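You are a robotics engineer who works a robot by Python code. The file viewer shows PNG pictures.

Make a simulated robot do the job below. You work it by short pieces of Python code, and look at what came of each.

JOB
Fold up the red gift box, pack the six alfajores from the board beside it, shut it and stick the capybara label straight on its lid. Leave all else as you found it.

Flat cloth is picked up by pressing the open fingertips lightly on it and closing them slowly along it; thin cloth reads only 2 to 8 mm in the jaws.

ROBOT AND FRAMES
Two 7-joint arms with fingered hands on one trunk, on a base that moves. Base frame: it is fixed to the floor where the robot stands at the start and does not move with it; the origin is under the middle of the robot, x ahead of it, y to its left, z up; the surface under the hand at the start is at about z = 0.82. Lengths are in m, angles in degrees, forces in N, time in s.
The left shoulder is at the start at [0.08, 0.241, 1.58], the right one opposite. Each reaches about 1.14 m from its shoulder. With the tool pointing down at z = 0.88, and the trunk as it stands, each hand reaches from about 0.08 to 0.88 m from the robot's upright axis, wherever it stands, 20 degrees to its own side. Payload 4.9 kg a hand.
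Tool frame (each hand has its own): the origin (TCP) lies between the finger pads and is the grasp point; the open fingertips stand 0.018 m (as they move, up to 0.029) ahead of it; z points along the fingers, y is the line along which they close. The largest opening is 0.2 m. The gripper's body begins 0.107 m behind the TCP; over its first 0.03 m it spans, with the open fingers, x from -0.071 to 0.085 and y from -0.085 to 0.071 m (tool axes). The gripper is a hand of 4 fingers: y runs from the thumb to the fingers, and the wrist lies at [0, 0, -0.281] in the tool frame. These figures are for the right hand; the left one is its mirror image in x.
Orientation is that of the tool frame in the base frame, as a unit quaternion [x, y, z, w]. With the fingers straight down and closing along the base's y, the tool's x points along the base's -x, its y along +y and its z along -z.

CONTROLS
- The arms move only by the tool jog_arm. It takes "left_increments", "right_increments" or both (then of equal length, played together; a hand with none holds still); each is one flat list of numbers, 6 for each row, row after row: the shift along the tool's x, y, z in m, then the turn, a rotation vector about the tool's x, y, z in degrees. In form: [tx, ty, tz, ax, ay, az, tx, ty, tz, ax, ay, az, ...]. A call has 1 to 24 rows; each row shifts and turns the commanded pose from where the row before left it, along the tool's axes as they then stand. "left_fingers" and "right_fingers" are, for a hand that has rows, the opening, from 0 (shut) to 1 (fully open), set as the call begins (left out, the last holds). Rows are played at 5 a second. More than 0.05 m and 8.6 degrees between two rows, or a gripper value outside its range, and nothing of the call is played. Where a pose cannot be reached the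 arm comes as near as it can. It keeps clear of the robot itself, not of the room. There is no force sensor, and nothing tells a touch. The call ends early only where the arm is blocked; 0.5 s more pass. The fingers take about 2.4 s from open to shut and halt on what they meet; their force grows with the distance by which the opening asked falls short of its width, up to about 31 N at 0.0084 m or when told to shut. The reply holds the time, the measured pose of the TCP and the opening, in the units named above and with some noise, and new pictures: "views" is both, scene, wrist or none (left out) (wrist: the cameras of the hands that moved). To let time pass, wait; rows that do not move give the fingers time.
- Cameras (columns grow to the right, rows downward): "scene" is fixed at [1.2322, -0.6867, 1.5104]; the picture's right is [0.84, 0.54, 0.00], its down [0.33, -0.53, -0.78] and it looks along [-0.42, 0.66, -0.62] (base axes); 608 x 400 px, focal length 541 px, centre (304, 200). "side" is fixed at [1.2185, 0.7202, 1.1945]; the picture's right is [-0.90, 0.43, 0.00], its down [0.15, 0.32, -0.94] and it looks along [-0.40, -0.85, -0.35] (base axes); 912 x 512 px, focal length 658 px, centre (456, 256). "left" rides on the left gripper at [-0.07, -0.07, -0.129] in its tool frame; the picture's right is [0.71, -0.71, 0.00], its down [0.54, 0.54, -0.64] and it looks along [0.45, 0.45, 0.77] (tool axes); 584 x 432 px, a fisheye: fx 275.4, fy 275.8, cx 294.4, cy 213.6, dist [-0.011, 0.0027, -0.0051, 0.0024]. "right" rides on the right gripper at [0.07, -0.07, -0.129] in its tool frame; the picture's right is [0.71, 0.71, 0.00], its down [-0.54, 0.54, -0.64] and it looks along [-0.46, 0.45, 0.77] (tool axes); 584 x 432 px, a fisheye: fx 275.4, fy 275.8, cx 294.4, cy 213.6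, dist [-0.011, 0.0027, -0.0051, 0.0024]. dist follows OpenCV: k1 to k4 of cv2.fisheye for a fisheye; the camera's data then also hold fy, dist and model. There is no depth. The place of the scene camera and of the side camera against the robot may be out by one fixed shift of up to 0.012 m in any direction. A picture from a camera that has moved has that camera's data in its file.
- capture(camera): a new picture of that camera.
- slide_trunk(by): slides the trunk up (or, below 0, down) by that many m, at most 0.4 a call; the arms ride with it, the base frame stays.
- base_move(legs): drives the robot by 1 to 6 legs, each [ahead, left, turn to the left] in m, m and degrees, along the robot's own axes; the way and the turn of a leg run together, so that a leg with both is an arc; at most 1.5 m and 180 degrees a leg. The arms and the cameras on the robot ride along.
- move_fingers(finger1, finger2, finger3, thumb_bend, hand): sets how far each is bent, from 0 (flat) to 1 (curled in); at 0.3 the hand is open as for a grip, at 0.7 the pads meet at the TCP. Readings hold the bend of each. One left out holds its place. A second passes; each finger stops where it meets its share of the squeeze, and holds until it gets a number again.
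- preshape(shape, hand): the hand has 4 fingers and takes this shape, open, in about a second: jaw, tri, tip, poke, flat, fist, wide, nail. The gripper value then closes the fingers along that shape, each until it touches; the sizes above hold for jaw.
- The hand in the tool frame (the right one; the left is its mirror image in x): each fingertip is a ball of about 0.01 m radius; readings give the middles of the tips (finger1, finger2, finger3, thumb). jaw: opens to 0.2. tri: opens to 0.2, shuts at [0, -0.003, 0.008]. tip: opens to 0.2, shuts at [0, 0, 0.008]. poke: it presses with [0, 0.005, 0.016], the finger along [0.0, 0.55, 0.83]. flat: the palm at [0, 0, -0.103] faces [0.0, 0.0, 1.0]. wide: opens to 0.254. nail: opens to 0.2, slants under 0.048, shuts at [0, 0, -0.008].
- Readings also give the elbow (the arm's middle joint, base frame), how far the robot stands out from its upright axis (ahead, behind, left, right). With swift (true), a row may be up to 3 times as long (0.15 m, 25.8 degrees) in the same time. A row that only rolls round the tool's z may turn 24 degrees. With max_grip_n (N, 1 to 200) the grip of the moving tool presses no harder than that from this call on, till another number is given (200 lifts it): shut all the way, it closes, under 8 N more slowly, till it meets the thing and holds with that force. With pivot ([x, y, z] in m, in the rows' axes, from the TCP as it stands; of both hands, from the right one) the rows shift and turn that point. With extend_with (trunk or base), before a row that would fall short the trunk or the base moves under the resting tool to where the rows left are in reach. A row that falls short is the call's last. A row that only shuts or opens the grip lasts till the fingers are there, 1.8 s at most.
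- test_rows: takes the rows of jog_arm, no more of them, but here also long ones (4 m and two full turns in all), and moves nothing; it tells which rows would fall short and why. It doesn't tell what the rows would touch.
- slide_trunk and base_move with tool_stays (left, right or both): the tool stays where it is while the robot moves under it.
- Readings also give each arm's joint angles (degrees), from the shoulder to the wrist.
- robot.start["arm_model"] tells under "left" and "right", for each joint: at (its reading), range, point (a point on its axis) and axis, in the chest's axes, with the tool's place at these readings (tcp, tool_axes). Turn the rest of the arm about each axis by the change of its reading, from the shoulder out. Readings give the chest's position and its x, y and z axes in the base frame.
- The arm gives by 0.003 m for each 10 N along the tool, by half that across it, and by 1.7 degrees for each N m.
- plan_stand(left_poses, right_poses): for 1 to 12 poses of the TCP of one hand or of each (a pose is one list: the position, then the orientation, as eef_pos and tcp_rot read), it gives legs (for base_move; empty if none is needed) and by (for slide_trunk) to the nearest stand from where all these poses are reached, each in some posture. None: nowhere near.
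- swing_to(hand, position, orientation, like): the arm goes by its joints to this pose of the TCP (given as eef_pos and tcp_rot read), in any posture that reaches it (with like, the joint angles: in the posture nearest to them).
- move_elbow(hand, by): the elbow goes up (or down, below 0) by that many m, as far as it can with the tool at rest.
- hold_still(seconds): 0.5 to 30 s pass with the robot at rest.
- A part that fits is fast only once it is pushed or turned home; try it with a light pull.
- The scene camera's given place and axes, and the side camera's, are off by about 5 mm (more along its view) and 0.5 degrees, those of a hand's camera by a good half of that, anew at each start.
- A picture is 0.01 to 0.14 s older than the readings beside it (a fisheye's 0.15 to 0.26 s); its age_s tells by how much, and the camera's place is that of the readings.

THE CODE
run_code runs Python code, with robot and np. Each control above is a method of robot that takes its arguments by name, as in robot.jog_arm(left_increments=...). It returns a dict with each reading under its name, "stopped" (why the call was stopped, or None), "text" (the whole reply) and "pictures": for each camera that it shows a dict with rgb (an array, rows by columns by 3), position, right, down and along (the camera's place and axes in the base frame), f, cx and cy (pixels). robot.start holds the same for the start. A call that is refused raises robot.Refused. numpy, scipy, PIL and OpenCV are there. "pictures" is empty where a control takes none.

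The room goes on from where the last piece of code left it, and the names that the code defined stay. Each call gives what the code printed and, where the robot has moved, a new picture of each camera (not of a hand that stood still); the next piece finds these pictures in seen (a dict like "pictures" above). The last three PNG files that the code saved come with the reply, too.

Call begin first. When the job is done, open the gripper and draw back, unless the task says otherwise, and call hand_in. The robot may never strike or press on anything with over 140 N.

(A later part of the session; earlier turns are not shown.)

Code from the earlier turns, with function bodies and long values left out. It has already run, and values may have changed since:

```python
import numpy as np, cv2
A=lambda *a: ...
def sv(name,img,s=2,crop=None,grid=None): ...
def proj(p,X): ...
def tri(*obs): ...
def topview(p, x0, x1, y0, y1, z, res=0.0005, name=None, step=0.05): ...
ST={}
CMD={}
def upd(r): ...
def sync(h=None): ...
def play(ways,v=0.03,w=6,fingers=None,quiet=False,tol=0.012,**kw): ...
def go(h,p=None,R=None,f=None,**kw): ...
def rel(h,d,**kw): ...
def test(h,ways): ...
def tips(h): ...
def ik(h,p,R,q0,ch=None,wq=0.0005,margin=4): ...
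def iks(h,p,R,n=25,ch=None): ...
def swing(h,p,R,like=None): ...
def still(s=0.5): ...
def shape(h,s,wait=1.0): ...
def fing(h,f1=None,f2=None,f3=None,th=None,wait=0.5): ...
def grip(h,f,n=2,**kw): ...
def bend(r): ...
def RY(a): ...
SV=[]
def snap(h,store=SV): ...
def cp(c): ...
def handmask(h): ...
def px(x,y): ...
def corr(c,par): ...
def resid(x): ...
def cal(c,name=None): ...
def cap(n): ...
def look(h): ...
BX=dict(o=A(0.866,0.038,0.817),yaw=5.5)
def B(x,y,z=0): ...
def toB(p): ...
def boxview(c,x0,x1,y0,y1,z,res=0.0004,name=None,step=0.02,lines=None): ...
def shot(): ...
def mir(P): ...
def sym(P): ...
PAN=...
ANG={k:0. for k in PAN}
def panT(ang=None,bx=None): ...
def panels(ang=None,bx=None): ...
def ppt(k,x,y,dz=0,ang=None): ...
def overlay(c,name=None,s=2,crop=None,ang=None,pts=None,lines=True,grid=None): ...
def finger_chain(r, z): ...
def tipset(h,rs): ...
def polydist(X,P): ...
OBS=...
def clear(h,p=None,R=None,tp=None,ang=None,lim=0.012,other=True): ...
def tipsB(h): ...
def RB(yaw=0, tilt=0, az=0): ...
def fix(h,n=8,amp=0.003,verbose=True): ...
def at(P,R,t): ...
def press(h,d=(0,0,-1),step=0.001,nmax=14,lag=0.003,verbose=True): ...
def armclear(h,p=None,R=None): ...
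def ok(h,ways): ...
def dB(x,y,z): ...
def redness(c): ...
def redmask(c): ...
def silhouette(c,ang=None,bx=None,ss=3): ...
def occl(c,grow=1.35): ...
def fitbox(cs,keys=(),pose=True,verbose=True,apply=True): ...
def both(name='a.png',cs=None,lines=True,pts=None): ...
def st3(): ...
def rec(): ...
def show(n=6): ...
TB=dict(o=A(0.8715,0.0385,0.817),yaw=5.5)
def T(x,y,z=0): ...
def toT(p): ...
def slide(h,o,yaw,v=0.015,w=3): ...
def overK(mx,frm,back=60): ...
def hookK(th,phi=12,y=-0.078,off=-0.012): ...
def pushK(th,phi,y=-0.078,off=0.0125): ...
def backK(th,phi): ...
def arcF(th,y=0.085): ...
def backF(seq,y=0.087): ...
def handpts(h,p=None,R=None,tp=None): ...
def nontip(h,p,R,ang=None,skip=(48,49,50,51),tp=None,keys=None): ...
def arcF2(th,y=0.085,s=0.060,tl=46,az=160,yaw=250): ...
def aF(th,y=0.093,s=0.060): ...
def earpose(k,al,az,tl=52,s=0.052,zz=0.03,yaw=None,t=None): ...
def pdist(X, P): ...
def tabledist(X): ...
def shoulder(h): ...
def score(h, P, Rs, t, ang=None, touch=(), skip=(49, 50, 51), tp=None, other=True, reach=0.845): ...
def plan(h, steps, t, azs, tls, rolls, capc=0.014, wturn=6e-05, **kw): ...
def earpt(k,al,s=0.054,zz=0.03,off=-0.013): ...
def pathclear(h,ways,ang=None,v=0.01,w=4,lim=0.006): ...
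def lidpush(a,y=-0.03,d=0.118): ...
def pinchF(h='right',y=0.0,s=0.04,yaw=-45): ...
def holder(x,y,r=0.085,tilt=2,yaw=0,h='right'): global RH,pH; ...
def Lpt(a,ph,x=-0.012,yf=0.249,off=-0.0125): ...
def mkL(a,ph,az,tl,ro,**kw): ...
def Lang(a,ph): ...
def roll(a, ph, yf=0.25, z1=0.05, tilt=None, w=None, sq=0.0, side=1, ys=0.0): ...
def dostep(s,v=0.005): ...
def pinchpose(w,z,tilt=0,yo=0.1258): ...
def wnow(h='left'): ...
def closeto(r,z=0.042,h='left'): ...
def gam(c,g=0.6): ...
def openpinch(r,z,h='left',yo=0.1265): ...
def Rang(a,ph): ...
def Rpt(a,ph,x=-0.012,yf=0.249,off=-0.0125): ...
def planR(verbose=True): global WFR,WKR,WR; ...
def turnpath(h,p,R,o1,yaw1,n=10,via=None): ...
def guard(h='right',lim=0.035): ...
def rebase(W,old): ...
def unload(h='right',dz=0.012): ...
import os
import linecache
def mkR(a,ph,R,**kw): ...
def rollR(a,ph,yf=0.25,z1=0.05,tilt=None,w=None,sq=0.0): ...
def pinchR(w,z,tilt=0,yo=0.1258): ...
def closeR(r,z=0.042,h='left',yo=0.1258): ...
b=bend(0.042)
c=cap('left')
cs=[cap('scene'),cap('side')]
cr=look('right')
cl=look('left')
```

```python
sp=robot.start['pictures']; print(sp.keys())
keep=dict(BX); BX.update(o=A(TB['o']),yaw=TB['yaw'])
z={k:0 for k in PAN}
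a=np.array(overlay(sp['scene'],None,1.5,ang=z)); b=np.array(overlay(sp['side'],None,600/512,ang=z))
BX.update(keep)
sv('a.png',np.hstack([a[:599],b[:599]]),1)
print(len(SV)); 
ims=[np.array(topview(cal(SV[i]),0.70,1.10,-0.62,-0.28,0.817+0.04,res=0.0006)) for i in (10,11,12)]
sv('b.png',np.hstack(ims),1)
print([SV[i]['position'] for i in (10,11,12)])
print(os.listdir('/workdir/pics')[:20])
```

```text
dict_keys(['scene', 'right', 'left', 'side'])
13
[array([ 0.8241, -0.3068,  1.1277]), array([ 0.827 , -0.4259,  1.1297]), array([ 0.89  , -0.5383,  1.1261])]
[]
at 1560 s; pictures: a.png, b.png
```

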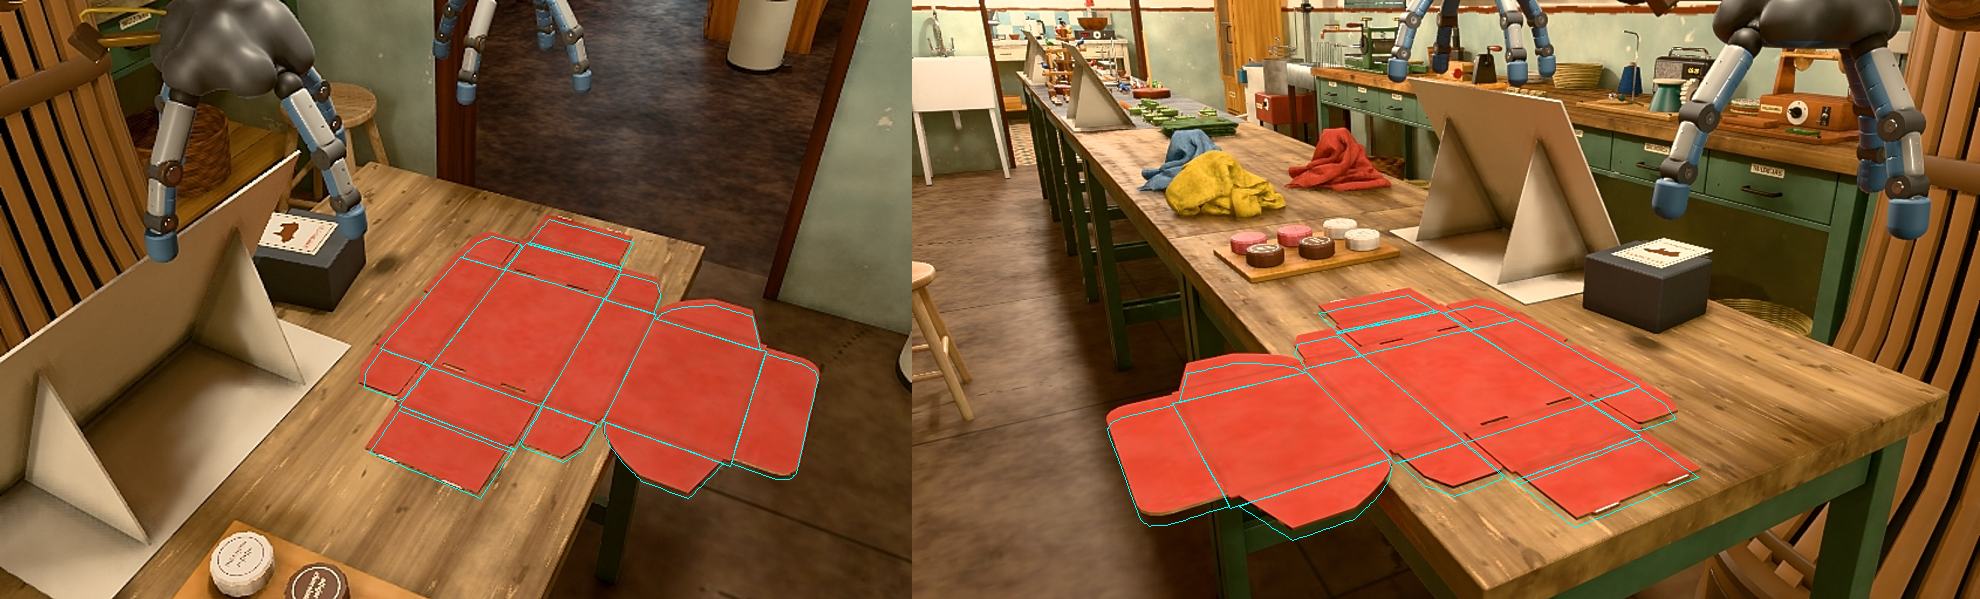

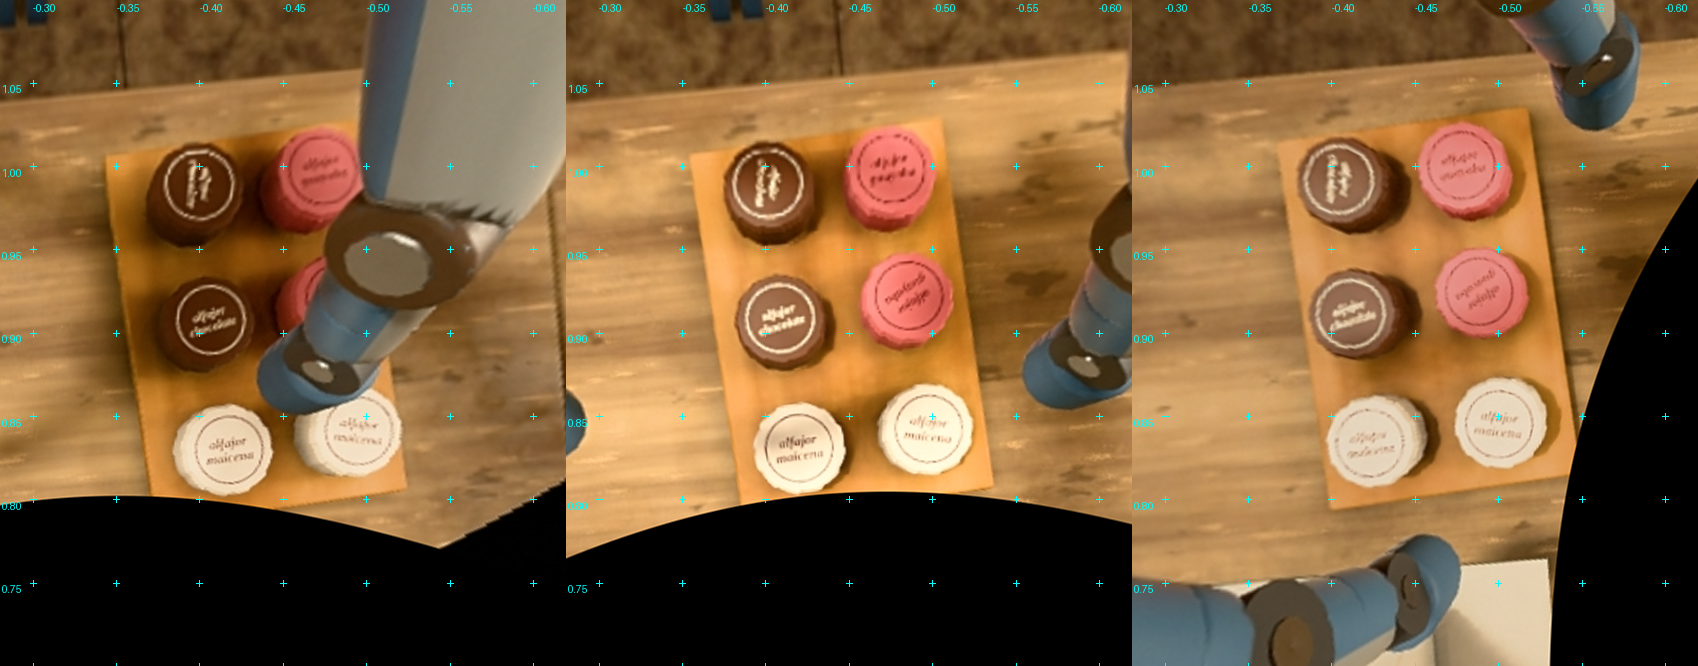

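```python
cs=[cap('scene'),cap('side')]; fitbox(cs,['K'])
go('left',CMD['left'][0]+A(-0.03,0.06,0.04),v=0.03,quiet=True)
go('right',CMD['right'][0]+dB(-0.04,0,0.02),v=0.02,quiet=True)
print(clear('right',tp=tipset('right',[0.038]*4),lim=0.03))
shape('right','jaw',wait=0); grip('right',0.28,n=3); still(1.5)
pP,RP=pinchF(yaw=-135); upP=RP@A(0,0,-1)
w=[(pP+upP*0.085,RP)]
print(pathclear('right',w,lim=0.02)); 
TP=turnpath('right',pP,RP,(0.855,0.065),5.5)
test('right',w+[(pP,RP)]+[(a,b) for a,b,c in TP])
Yl,sl=handpts('left')
for p,R,bx in TP:
    P=panels(None,bx); pts=np.concatenate([np.concatenate([np.linspace(Q[i],Q[(i+1)%len(Q)],6) for i in range(len(Q))]) for Q in P.values()])
    print(round(bx['yaw']),{k:round(float(pdist(pts,Q).min()),3) for k,Q in OBS.items() if k in('card','strut')},'block',round(float(pdist(np.c_[pts[:,:2],np.maximum(pts[:,2],0.895)],OBS['block']).min()),3),'lefthand',round(float((np.linalg.norm(pts[:,None]-Yl[None],axis=-1)-sl).min()),3),armclear('right',p,R))
```

```text
fit cost 2499->2499 shift mm [0. 0.] o [0.7745 0.156  0.817 ] yaw 203.05 {'K': np.float64(84.5)}
{}
{}
every row is in reach
right fingertips at the last pose, as now bent (base frame): [[0.802, 0.087, 0.861], [0.807, 0.034, 0.861], [0.753, 0.028, 0.858], [0.748, 0.082, 0.858]]
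183 {'card': 0.112, 'strut': 0.181} block 0.086 lefthand 0.063 {'q': [-2.0, 67.0, -120.0, 67.0, 82.0, -55.0, -56.0], 'e': np.float64(0.0), 'card': 0.206, 'elbow': [0.81, -0.17, 1.39]}
164 {'card': 0.12, 'strut': 0.205} block 0.058 lefthand 0.079 {'q': [3.0, 67.0, -122.0, 72.0, 79.0, -53.0, -36.0], 'e': np.float64(0.0), 'card': 0.197, 'elbow': [0.82, -0.21, 1.4]}
144 {'card': 0.161, 'strut': 0.209} block 0.047 lefthand 0.113 {'q': [9.0, 68.0, -123.0, 77.0, 75.0, -53.0, -14.0], 'e': np.float64(0.0), 'card': 0.182, 'elbow': [0.82, -0.25, 1.4]}
124 {'card': 0.204, 'strut': 0.199} block 0.071 lefthand 0.166 {'q': [15.0, 66.0, -124.0, 83.0, 69.0, -54.0, 8.0], 'e': np.float64(0.0), 'card': 0.161, 'elbow': [0.81, -0.29, 1.39]}
104 {'card': 0.193, 'strut': 0.21} block 0.1 lefthand 0.182 {'q': [21.0, 63.0, -122.0, 88.0, 61.0, -58.0, 29.0], 'e': np.float64(0.0), 'card': 0.135, 'elbow': [0.8, -0.33, 1.36]}
85 {'card': 0.199, 'strut': 0.236} block 0.088 lefthand 0.15 {'q': [27.0, 57.0, -119.0, 92.0, 53.0, -63.0, 48.0], 'e': np.float64(0.0), 'card': 0.107, 'elbow': [0.77, -0.36, 1.33]}
65 {'card': 0.223, 'strut': 0.242} block 0.089 lefthand 0.13 {'q': [32.0, 51.0, -116.0, 95.0, 45.0, -70.0, 66.0], 'e': np.float64(0.0), 'card': 0.08, 'elbow': [0.73, -0.38, 1.29]}
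45 {'card': 0.244, 'strut': 0.216} block 0.112 lefthand 0.138 {'q': [35.0, 44.0, -113.0, 96.0, 38.0, -76.0, 83.0], 'e': np.float64(0.0), 'card': 0.056, 'elbow': [0.69, -0.38, 1.26]}
25 {'card': 0.237, 'strut': 0.182} block 0.149 lefthand 0.172 {'q': [36.0, 36.0, -108.0, 96.0, 32.0, -82.0, 98.0], 'e': np.float64(0.0), 'card': 0.035, 'elbow': [0.65, -0.36, 1.22]}
6 {'card': 0.212, 'strut': 0.166} block 0.15 lefthand 0.237 {'q': [34.0, 30.0, -101.0, 94.0, 26.0, -87.0, 113.0], 'e': np.float64(0.0), 'card': 0.02, 'elbow': [0.62, -0.33, 1.2]}
at 1568 s; pictures: scene, right, left, side
```

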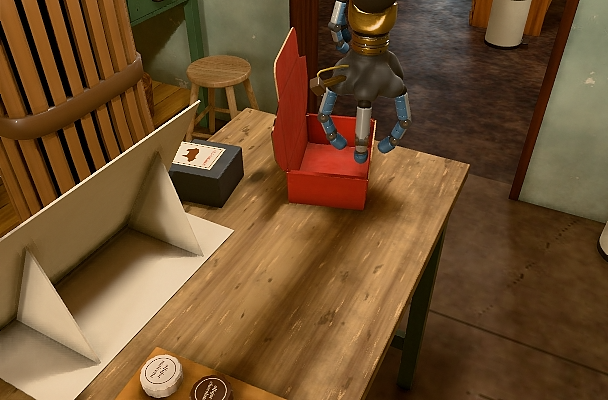

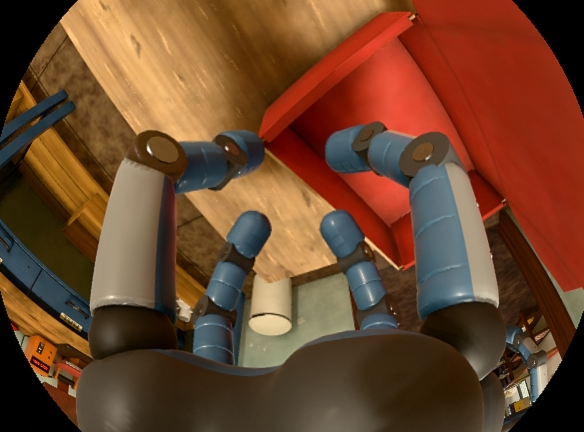

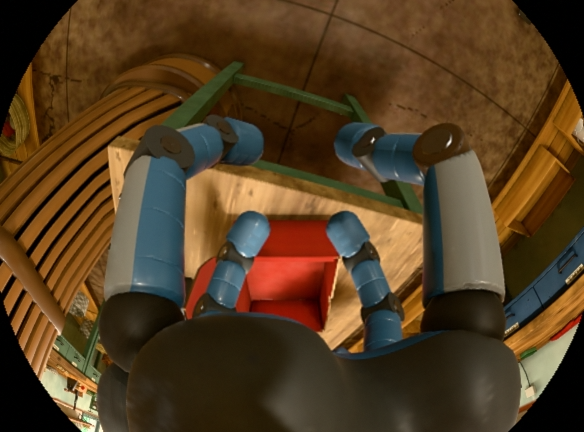

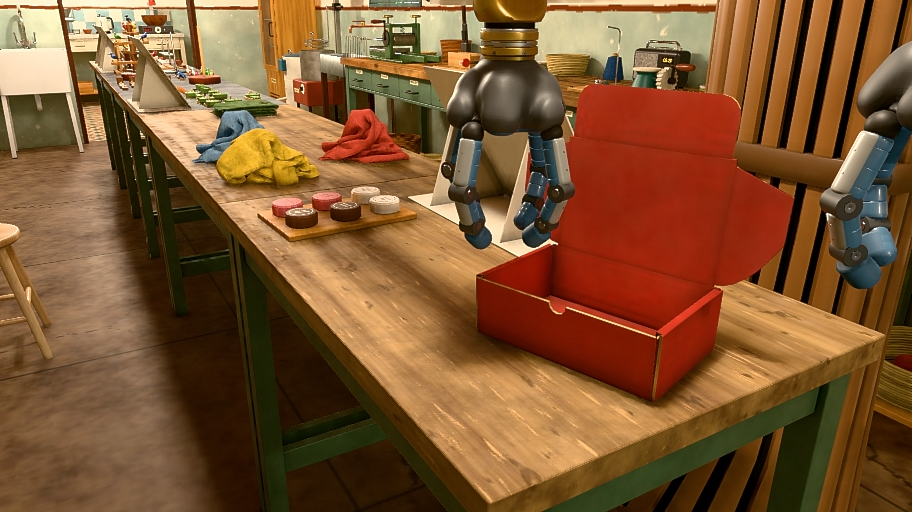

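```python
def upelbow(h='right',lim=0.09,by=0.08):
    a=armclear(h)
    if a['card']<lim:
        tg=CMD[h]; r=upd(robot.move_elbow(hand=h,by=by)); still(0.5); sync(h); go(h,*tg,quiet=True); print('elbow',a['card'],'->',armclear(h)['card'],r['stopped'])
play({'right':w},v=0.02,w=8,quiet=True); fix('right',n=4,amp=0.002)
for d in [0.055,0.025,0.0]:
    go('right',pP+upP*d,RP,v=0.015,quiet=True); print(guard(),end=' ')
grip('right',0,n=3,max_grip_n=20); still(1.0); print(ST['right_finger_gap'],guard())
for p,R,bx in TP[:6]:
    go('right',p,R,v=0.01,w=2.5,quiet=True); BX.update(bx); print(guard(),end=' ')
still(0.5); cs=[cap('scene'),cap('side')]; fitbox(cs,['K'],apply=False); both('a.png',cs); print(armclear('right'))
```

```text
fix right [-1.1  1.4  1. ] [-0.15  0.   -0.02] sd [0.4 0.4 0.4] [0.1  0.13 0.13]
0.251 0.233 0.215 0.0056 0.215
0.208 0.195 0.182 0.16 0.136 0.113 fit cost 3426->1458 shift mm [-1.  0.] o [0.8218 0.1014 0.817 ] yaw 87.97 {'K': np.float64(83.5)}
{'q': [24.0, 62.0, -124.0, 93.0, 55.0, -59.0, 53.0], 'e': 0, 'card': 0.112, 'elbow': [0.79, -0.35, 1.36]}
at 1594 s; pictures: scene, right, side, a.png
```

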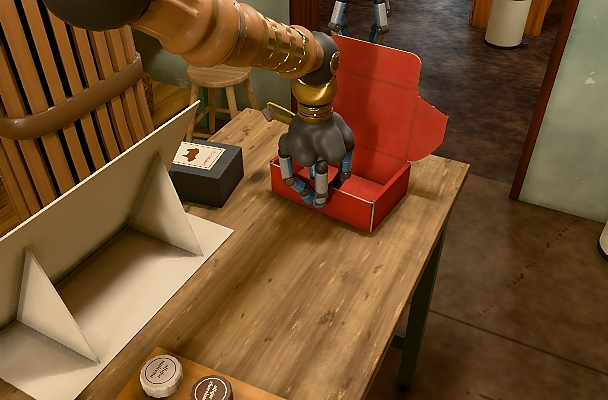

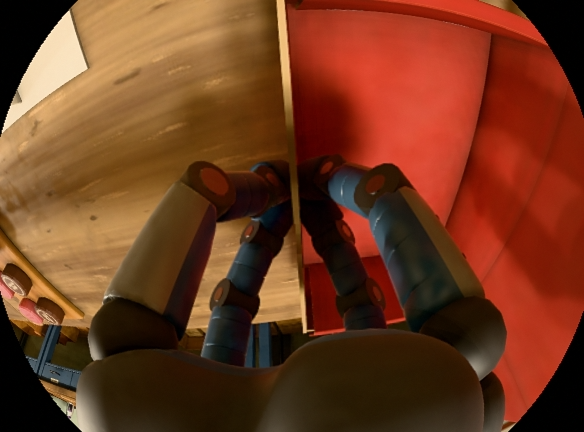

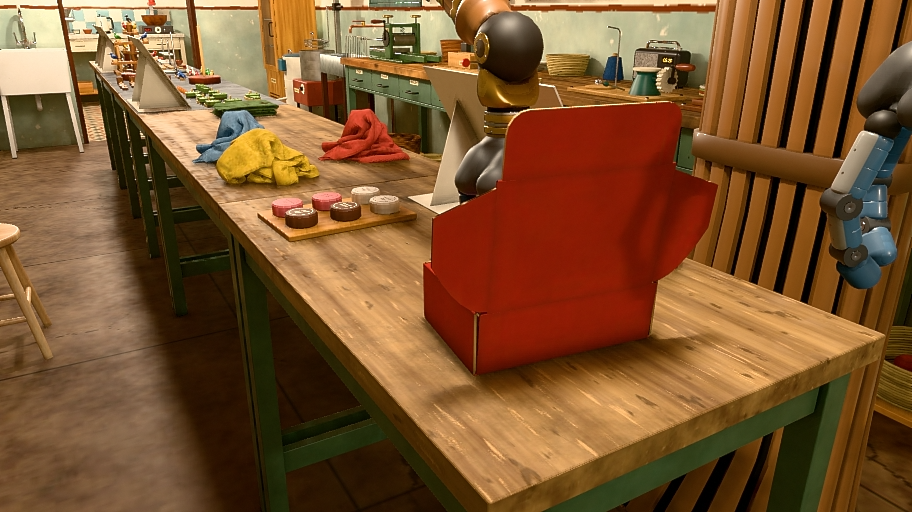

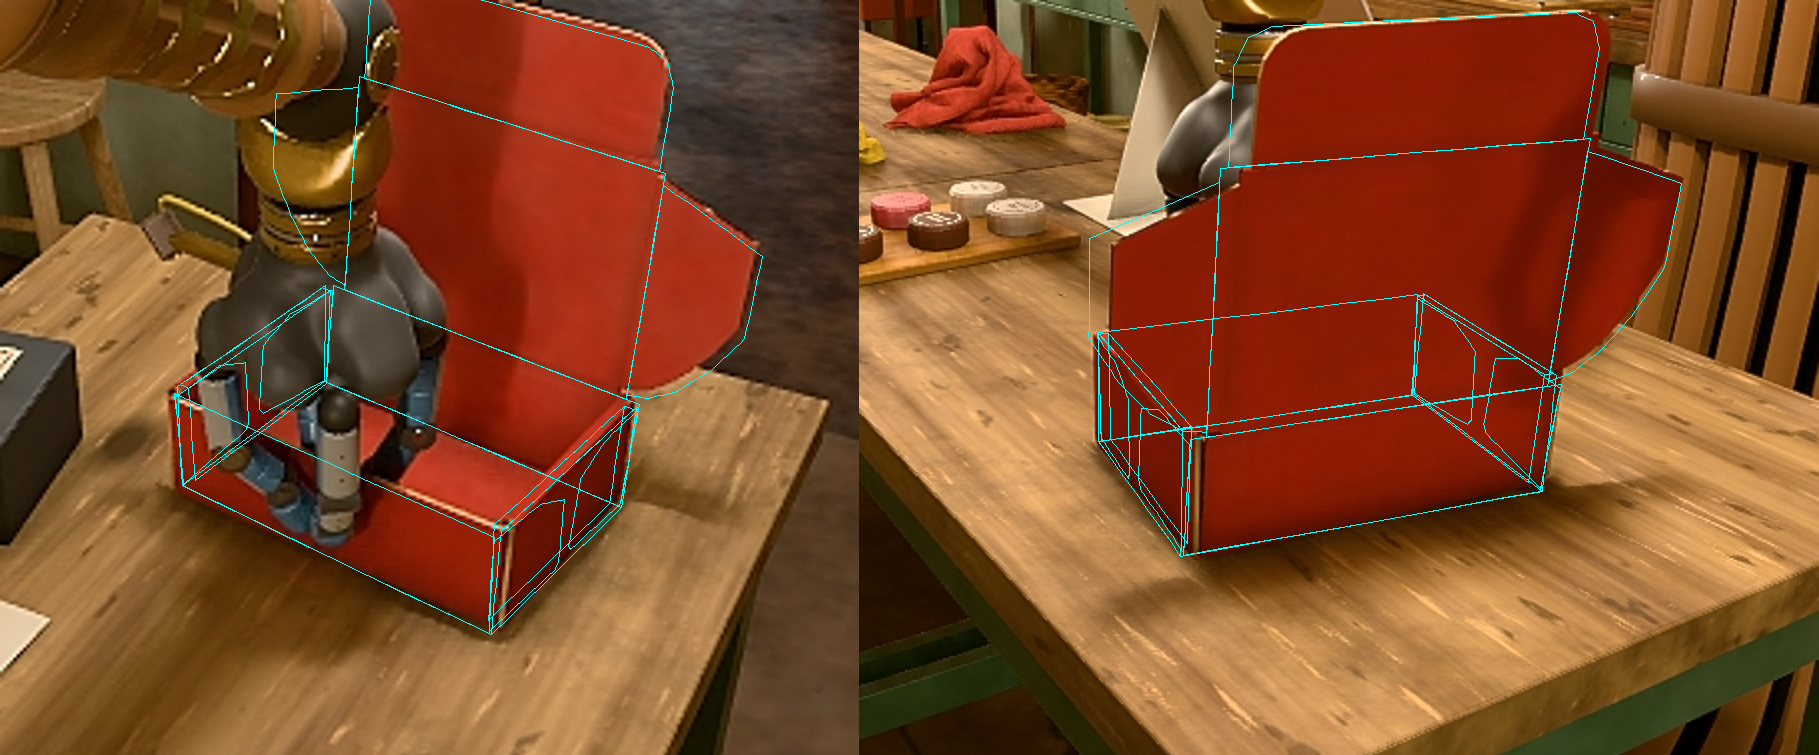

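```python
for p,R,bx in TP[6:]:
    upelbow(lim=0.12,by=0.06)
    go('right',p,R,v=0.01,w=2.5,quiet=True); BX.update(bx); print(guard(),end=' ')
still(0.5); grip('right',0.28,n=3,max_grip_n=200); still(0.5)
upelbow(lim=0.12,by=0.06)
go('right',CMD['right'][0]+A(0,0,0.09),v=0.02); still(0.5)
cs=[cap('scene'),cap('side')]; fitbox(cs,['K','lid','DR','DL']); both('a.png',cs); c=cap('right'); overlay(c,'b.png',2); print(armclear('right'))
```

```text
elbow 0.112 -> 0.121 None
0.103 elbow 0.103 -> 0.11 None
0.094 elbow 0.094 -> 0.101 None
0.098 elbow 0.098 -> 0.108 None
0.105 elbow 0.105 -> 0.118 None
right t 1619.1 p [0.776  0.0547 0.9576] err mm [-1.9 -2.9  1.2] rot 0.5 gap 0.0559 q [17.9, 69.5, -121.7, 106.3, 55.2, -68.7, 147.4]
fit cost 5346->3168 shift mm [0.5 3. ] o [0.8555 0.068  0.817 ] yaw 8.20 {'K': np.float64(86.5), 'lid': np.float64(-2.5), 'DR': np.float64(0.0), 'DL': np.float64(-2.5)}
{'q': [18.0, 70.0, -122.0, 106.0, 55.0, -69.0, 147.0], 'e': 0, 'card': 0.163, 'elbow': [0.82, -0.32, 1.41]}
at 1620 s; pictures: scene, right, side, a.png, b.png
```

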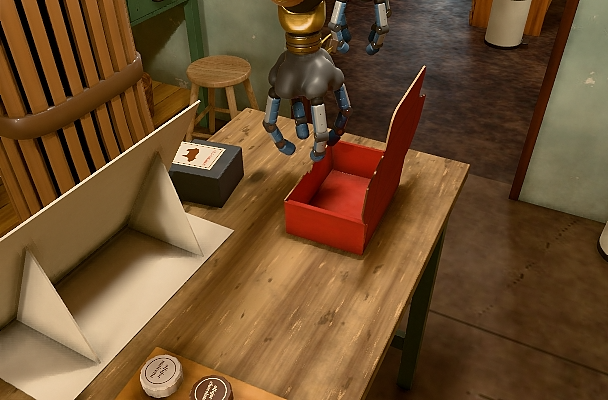

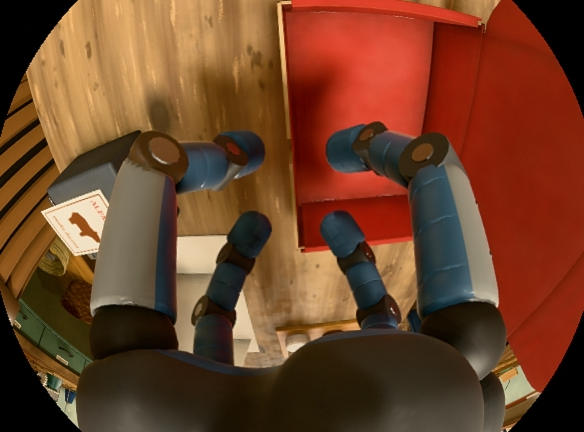

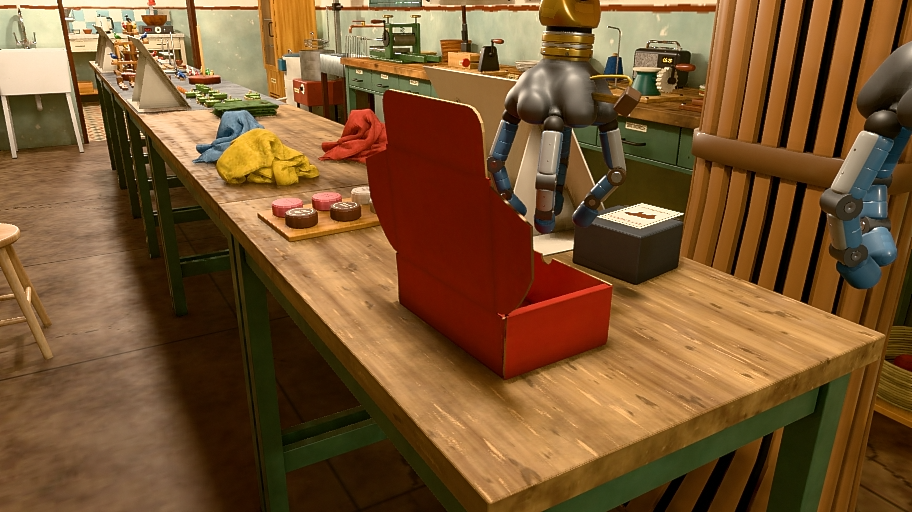

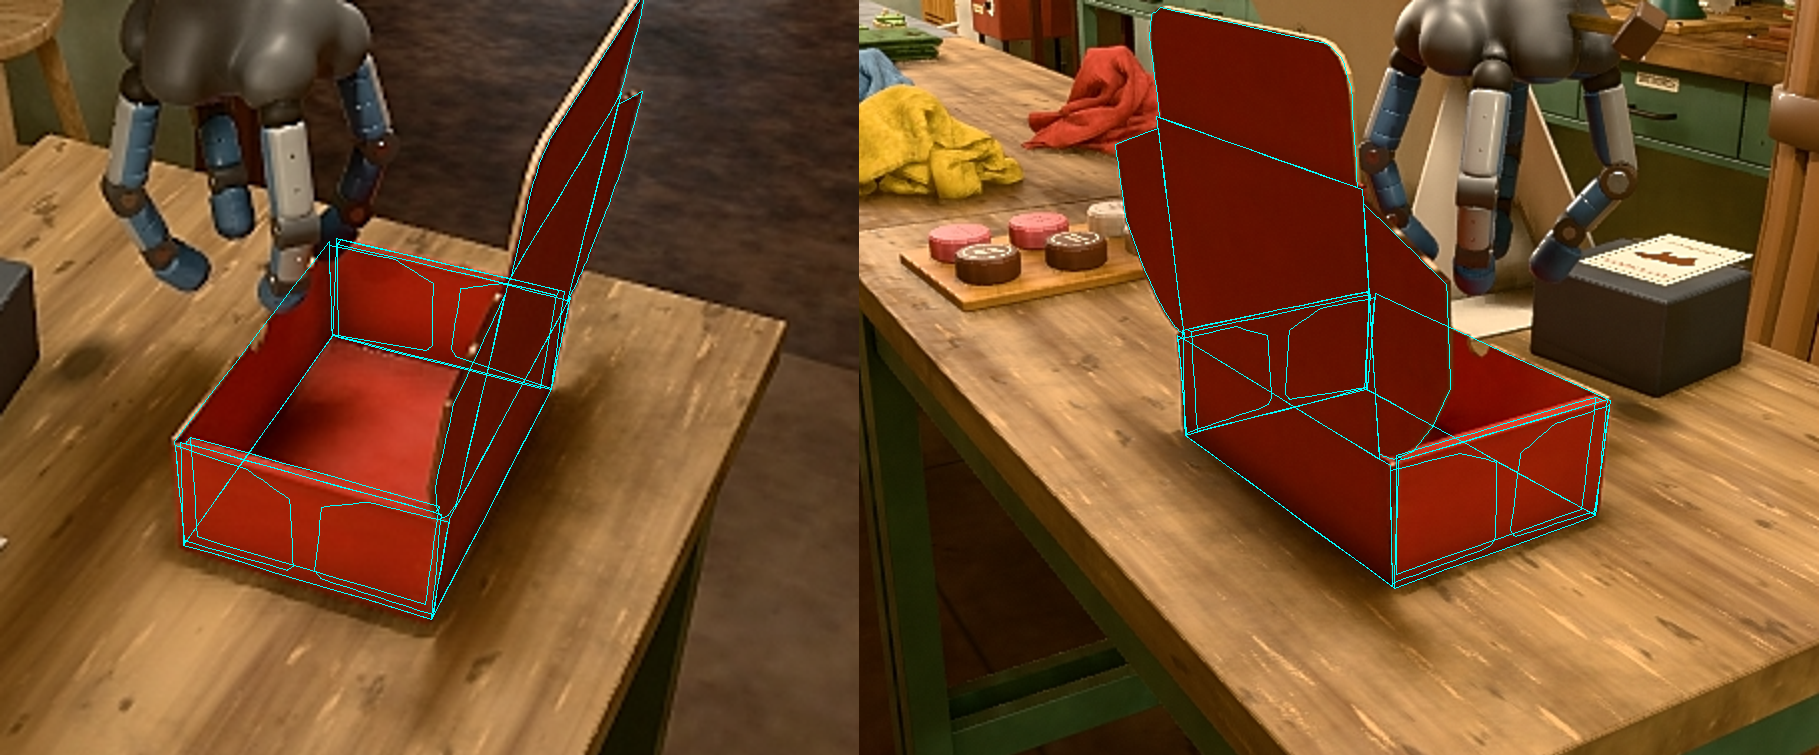

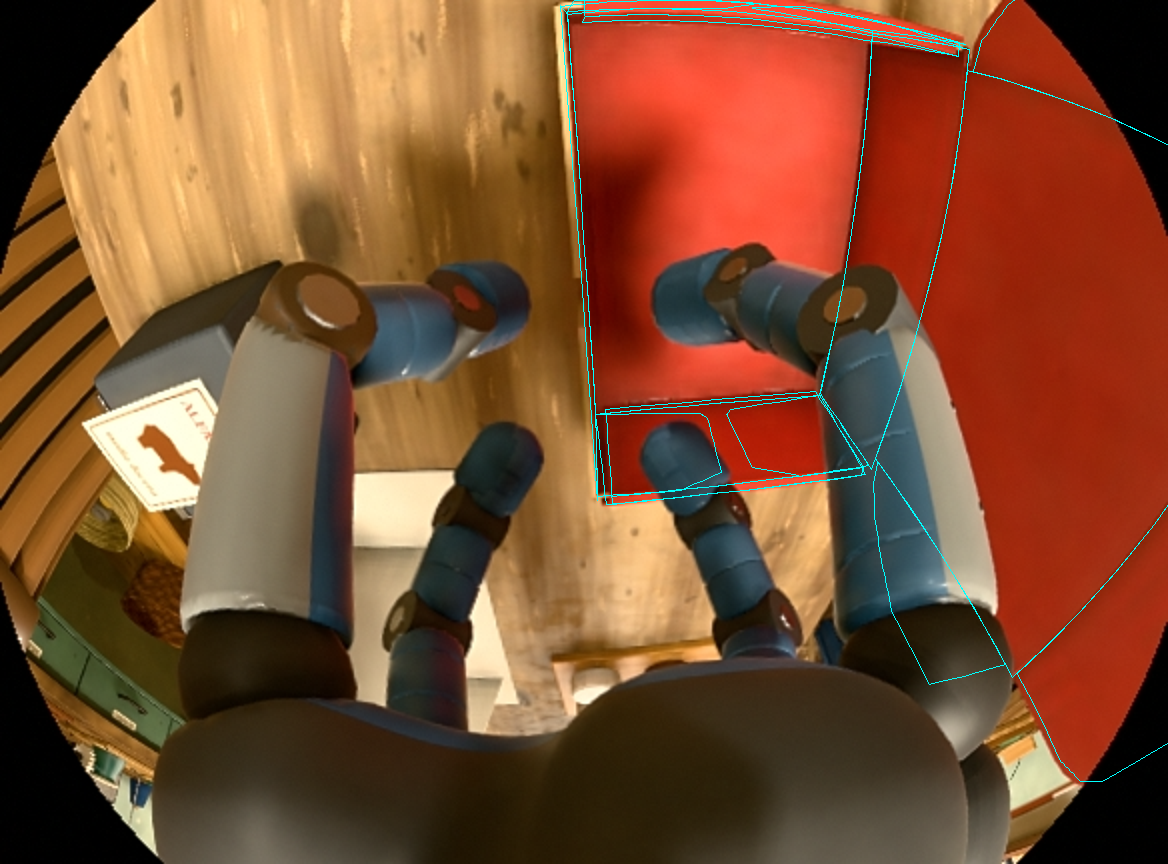

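```python
RG=RB(45,0,0)
w=[(A(0.78,0.02,1.0),RB(-90,0,0)),(A(0.80,-0.06,1.0),RB(-10,0,0)),(A(0.85,-0.2,1.0),RG),(A(0.87,-0.36,1.0),RG)]
print(pathclear('right',w,lim=0.03)); ok('right',w)
print([armclear('right',p,R)['card'] for p,R in w])
for p,R in w:
    go('right',p,R,v=0.025,w=8,quiet=True); print(guard(),end=' ')
grip('right',0.9,n=3); still(1.0)
V=[]
for p in [(0.87,-0.36,1.0),(0.96,-0.40,0.99),(0.90,-0.46,0.97)]:
    go('right',A(p),RG,v=0.025,quiet=True); print(guard(),end=' '); still(0.5); V.append(cal(look('right')))
ims=[np.array(topview(c,0.76,1.06,-0.56,-0.32,0.817+0.037,res=0.0004)) for c in V]
sv('b.png',np.hstack(ims),1); print(armclear('right'))
```

```text
{}
[0.192, 0.173, 0.088, 0.129]
0.191 0.174 0.191 0.193 0.193 0.245 0.186 {'q': [70.0, 84.0, -130.0, 100.0, 74.0, -53.0, -100.0], 'e': 0, 'card': 0.186, 'elbow': [0.63, -0.65, 1.51]}
at 1637 s; pictures: scene, right, side, b.png
```

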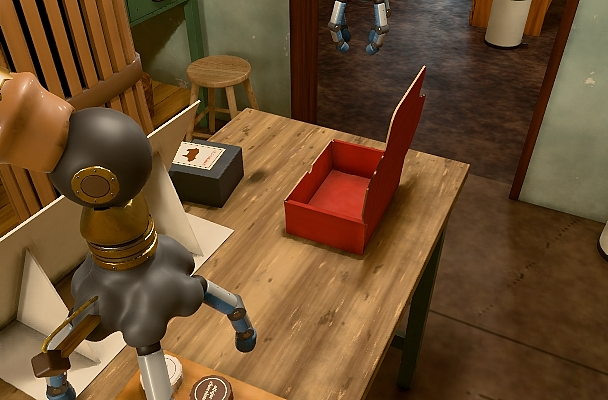

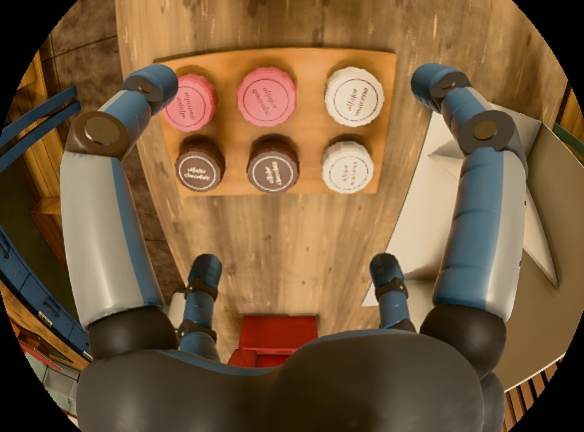

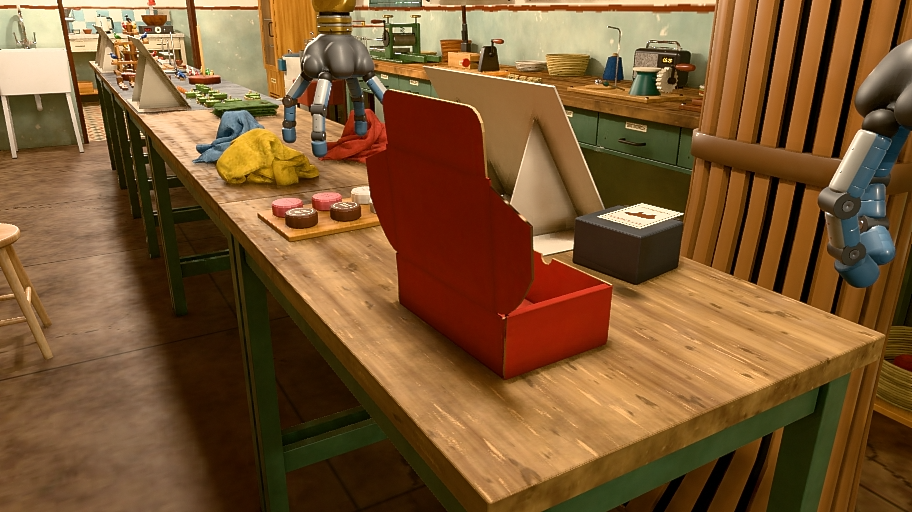

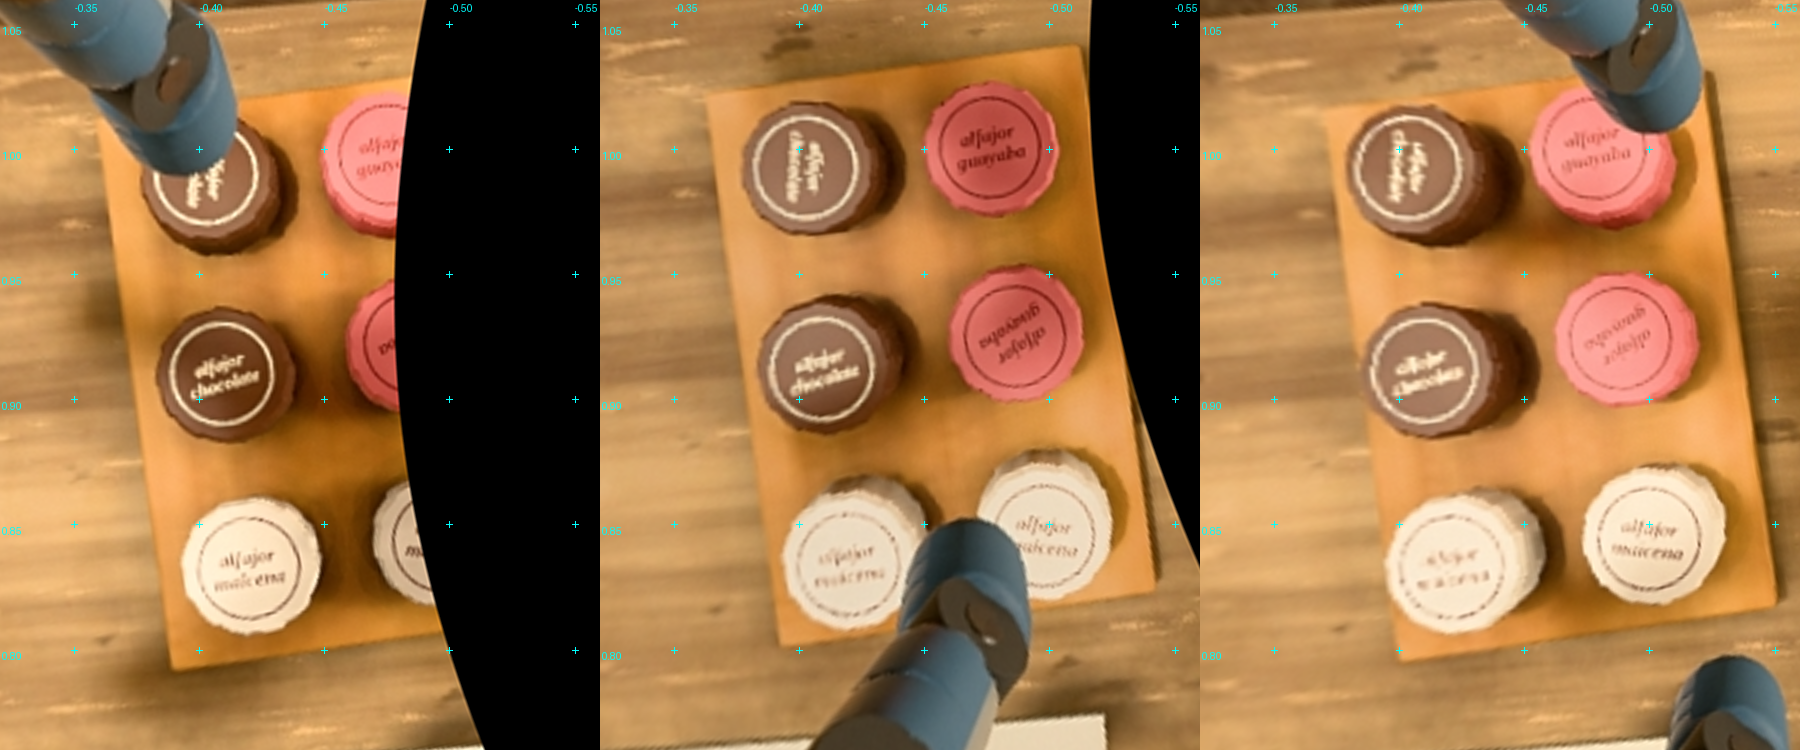

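```python
def tv(i,u,v,z=0.854): 
    X=A(1.06-v*0.0004,-0.32-(u-600*i)*0.0004,z); return (V[i],*proj(V[i],X))
print('board',tri(tv(0,173,668),tv(1,781,646),tv(2,1401,661)),tri(tv(1,707,95),tv(2,1325,111)),tri(tv(1,1156,591),tv(2,1777,603)))
obs={'b2':[(1,806,167),(2,1410,169)],'p2':[(1,991,149),(2,1597,150)],'b1':[(0,222,374),(1,822,370),(2,1426,372)],'p1':[(1,1016,335),(2,1621,337)],'wl':[(0,249,567),(1,848,565),(2,1451,566)],'wr':[(1,1043,536),(2,1649,538)]}
AL={}
for k,o in obs.items():
    X,e=tri(*[tv(*a) for a in o]); m=np.mean([A(1.06-v*0.0004,-0.32-(u-600*i)*0.0004) for i,u,v in o],0); AL[k]=m; print(k,X,e,m)
rel('right',(0,0,0.0),quiet=True)
grip('right',0.38,n=3); still(1.5); print(ST['right_fingertips'],ST['right_finger_gap'])
for x,y in [(0.012,-0.04),(0.012,0.04),(-0.012,-0.04),(-0.018,0),(0.016,0)]:
    for r in (0.038,0.044):
        print(x,y,r,clear('right',at(B(x,y,0.021),RG,A(0,0,0.008)),RG,tp=tipset('right',[r]*4),lim=0.006))
c=look('right'); overlay(c,'b.png',2,lines=False,pts=list(tips('right')))
```

```text
board (array([ 0.7828, -0.381 ,  0.8262]), [0.0006, 0.0006, 0.0007]) (array([ 1.0269, -0.3487,  0.828 ]), [0.0001, 0.0001]) (array([ 0.8052, -0.5481,  0.8212]), [0.001, 0.001])
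b2 [ 0.9937 -0.401   0.8498] [0.0002, 0.0002] [ 0.9928 -0.4032]
p2 [ 1.0014 -0.4764  0.8488] [0.0007, 0.0007] [ 1.0002 -0.4776]
b1 [ 0.911  -0.4077  0.8499] [0.0003, 0.0003, 0.0002] [ 0.9112 -0.4093]
p1 [ 0.9252 -0.4863  0.8485] [0.0004, 0.0004] [ 0.9256 -0.4874]
wl [ 0.8328 -0.4189  0.8518] [0.0003, 0.0004, 0.0001] [ 0.8336 -0.4197]
wr [ 0.8425 -0.4973  0.847 ] [0.0004, 0.0004] [ 0.8452 -0.4984]
[[0.0468, 0.0004, 0.0084], [-0.0001, 0.0481, 0.0075], [-0.0483, 0.0, 0.0077], [-0.0001, -0.0483, 0.0082]] 0.0758
0.012 -0.04 0.038 {'K': (1.6, 31), 'Rr': (3.5, 5), 'Ri': (3.3, 5), 'lid': (1.7, 31)}
0.012 -0.04 0.044 {'K': (-1.1, 44), 'KR': (5.7, 44), 'Rr': (0.5, 5), 'Ri': (0.4, 5), 'lid': (-1.1, 31), 'DR': (3.0, 44)}
0.012 0.04 0.038 {'K': (1.6, 31), 'Lr': (3.5, 18), 'Li': (3.3, 31), 'lid': (1.7, 31)}
0.012 0.04 0.044 {'K': (-1.1, 44), 'KL': (5.9, 31), 'Lr': (0.5, 18), 'Li': (0.4, 31), 'lid': (-1.1, 44), 'DL': (3.0, 31)}
-0.012 -0.04 0.038 {'F': (1.6, 5), 'Rr': (3.5, 5), 'Ri': (3.3, 44)}
-0.012 -0.04 0.044 {'F': (-1.1, 18), 'FR': (5.9, 5), 'Rr': (0.5, 5), 'Ri': (0.4, 5)}
-0.018 0 0.038 {'F': (-4.4, 5)}
-0.018 0 0.044 {'F': (-7.1, 18)}
0.016 0 0.038 {'K': (-2.4, 31), 'lid': (-2.3, 31)}
0.016 0 0.044 {'K': (-5.1, 44), 'lid': (-5.1, 31)}
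at 1643 s; pictures: scene, right, side, b.png
```

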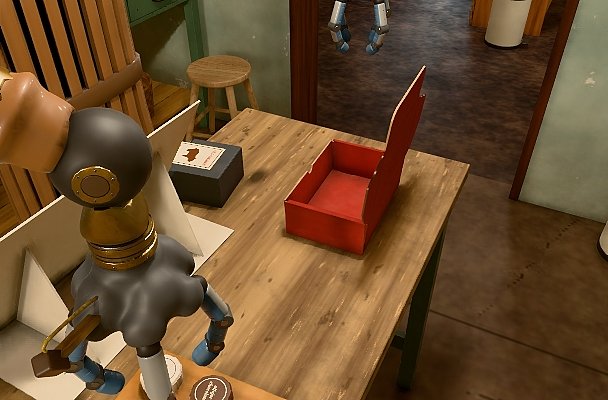

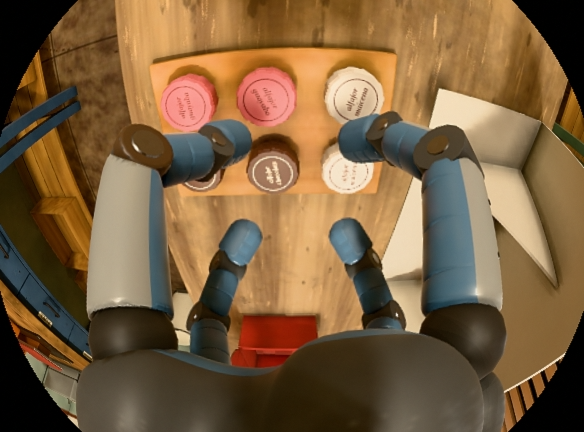

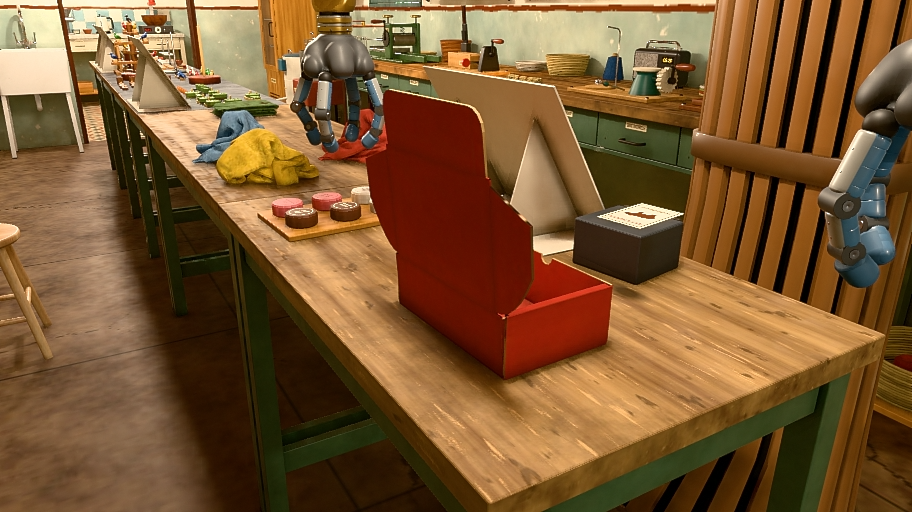

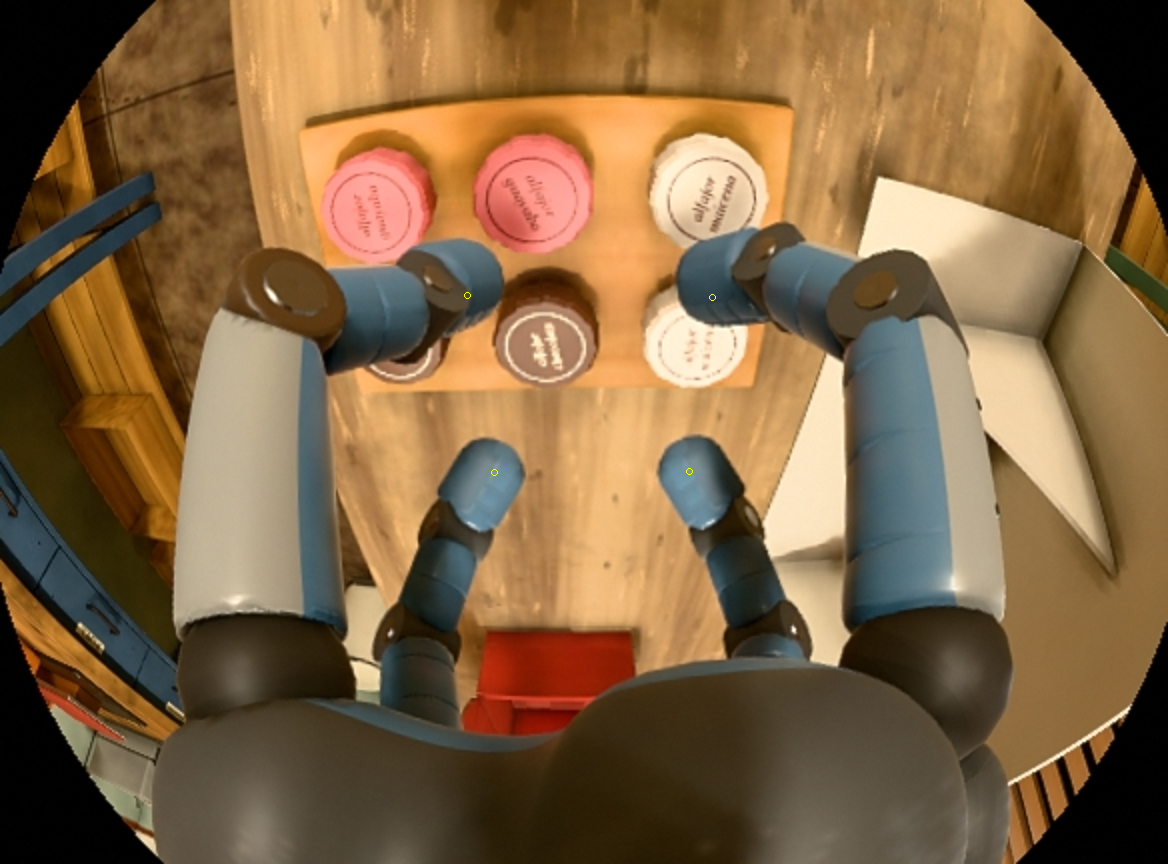

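```python
AL={'b2':A(0.9935,-0.4012),'p2':A(1.0012,-0.4765),'b1':A(0.911,-0.4077),'p1':A(0.9252,-0.4863),'wl':A(0.833,-0.4187),'wr':A(0.8435,-0.4975)}
t8=A(0,0,0.008)
def over(k,z,R=None):
    R=RG if R is None else R; return at(A(*AL[k],z),R,t8),R
for k in AL: print(k,clear('right',*over(k,0.843),lim=0.005),armclear('right',*over(k,0.843))['card'])
go('right',*over('wl',0.90),v=0.02,quiet=True); print(guard()); fix('right',n=6,amp=0.002)
go('right',*over('wl',0.868),v=0.01,quiet=True); print(guard())
c=cal(look('right'))
def ring(xy,z,r=0.0273,n=24): return [A(xy[0]+r*np.cos(a),xy[1]+r*np.sin(a),z) for a in np.arange(n)*2*np.pi/n]
overlay(c,'b.png',2,lines=False,pts=ring(AL['wl'],0.8495)+ring(AL['b1'],0.8495)+ring(AL['wr'],0.8495))
```

```text
b2 {} 0.169
p2 {} 0.162
b1 {} 0.124
p1 {} 0.124
wl {} 0.069
wr {} 0.071
0.099
fix right [-3.8 -0.   2. ] [ 0.03  0.08 -0.28] sd [0.9 0.7 0.5] [0.14 0.14 0.07]
0.078
at 1653 s; pictures: scene, right, side, b.png
```

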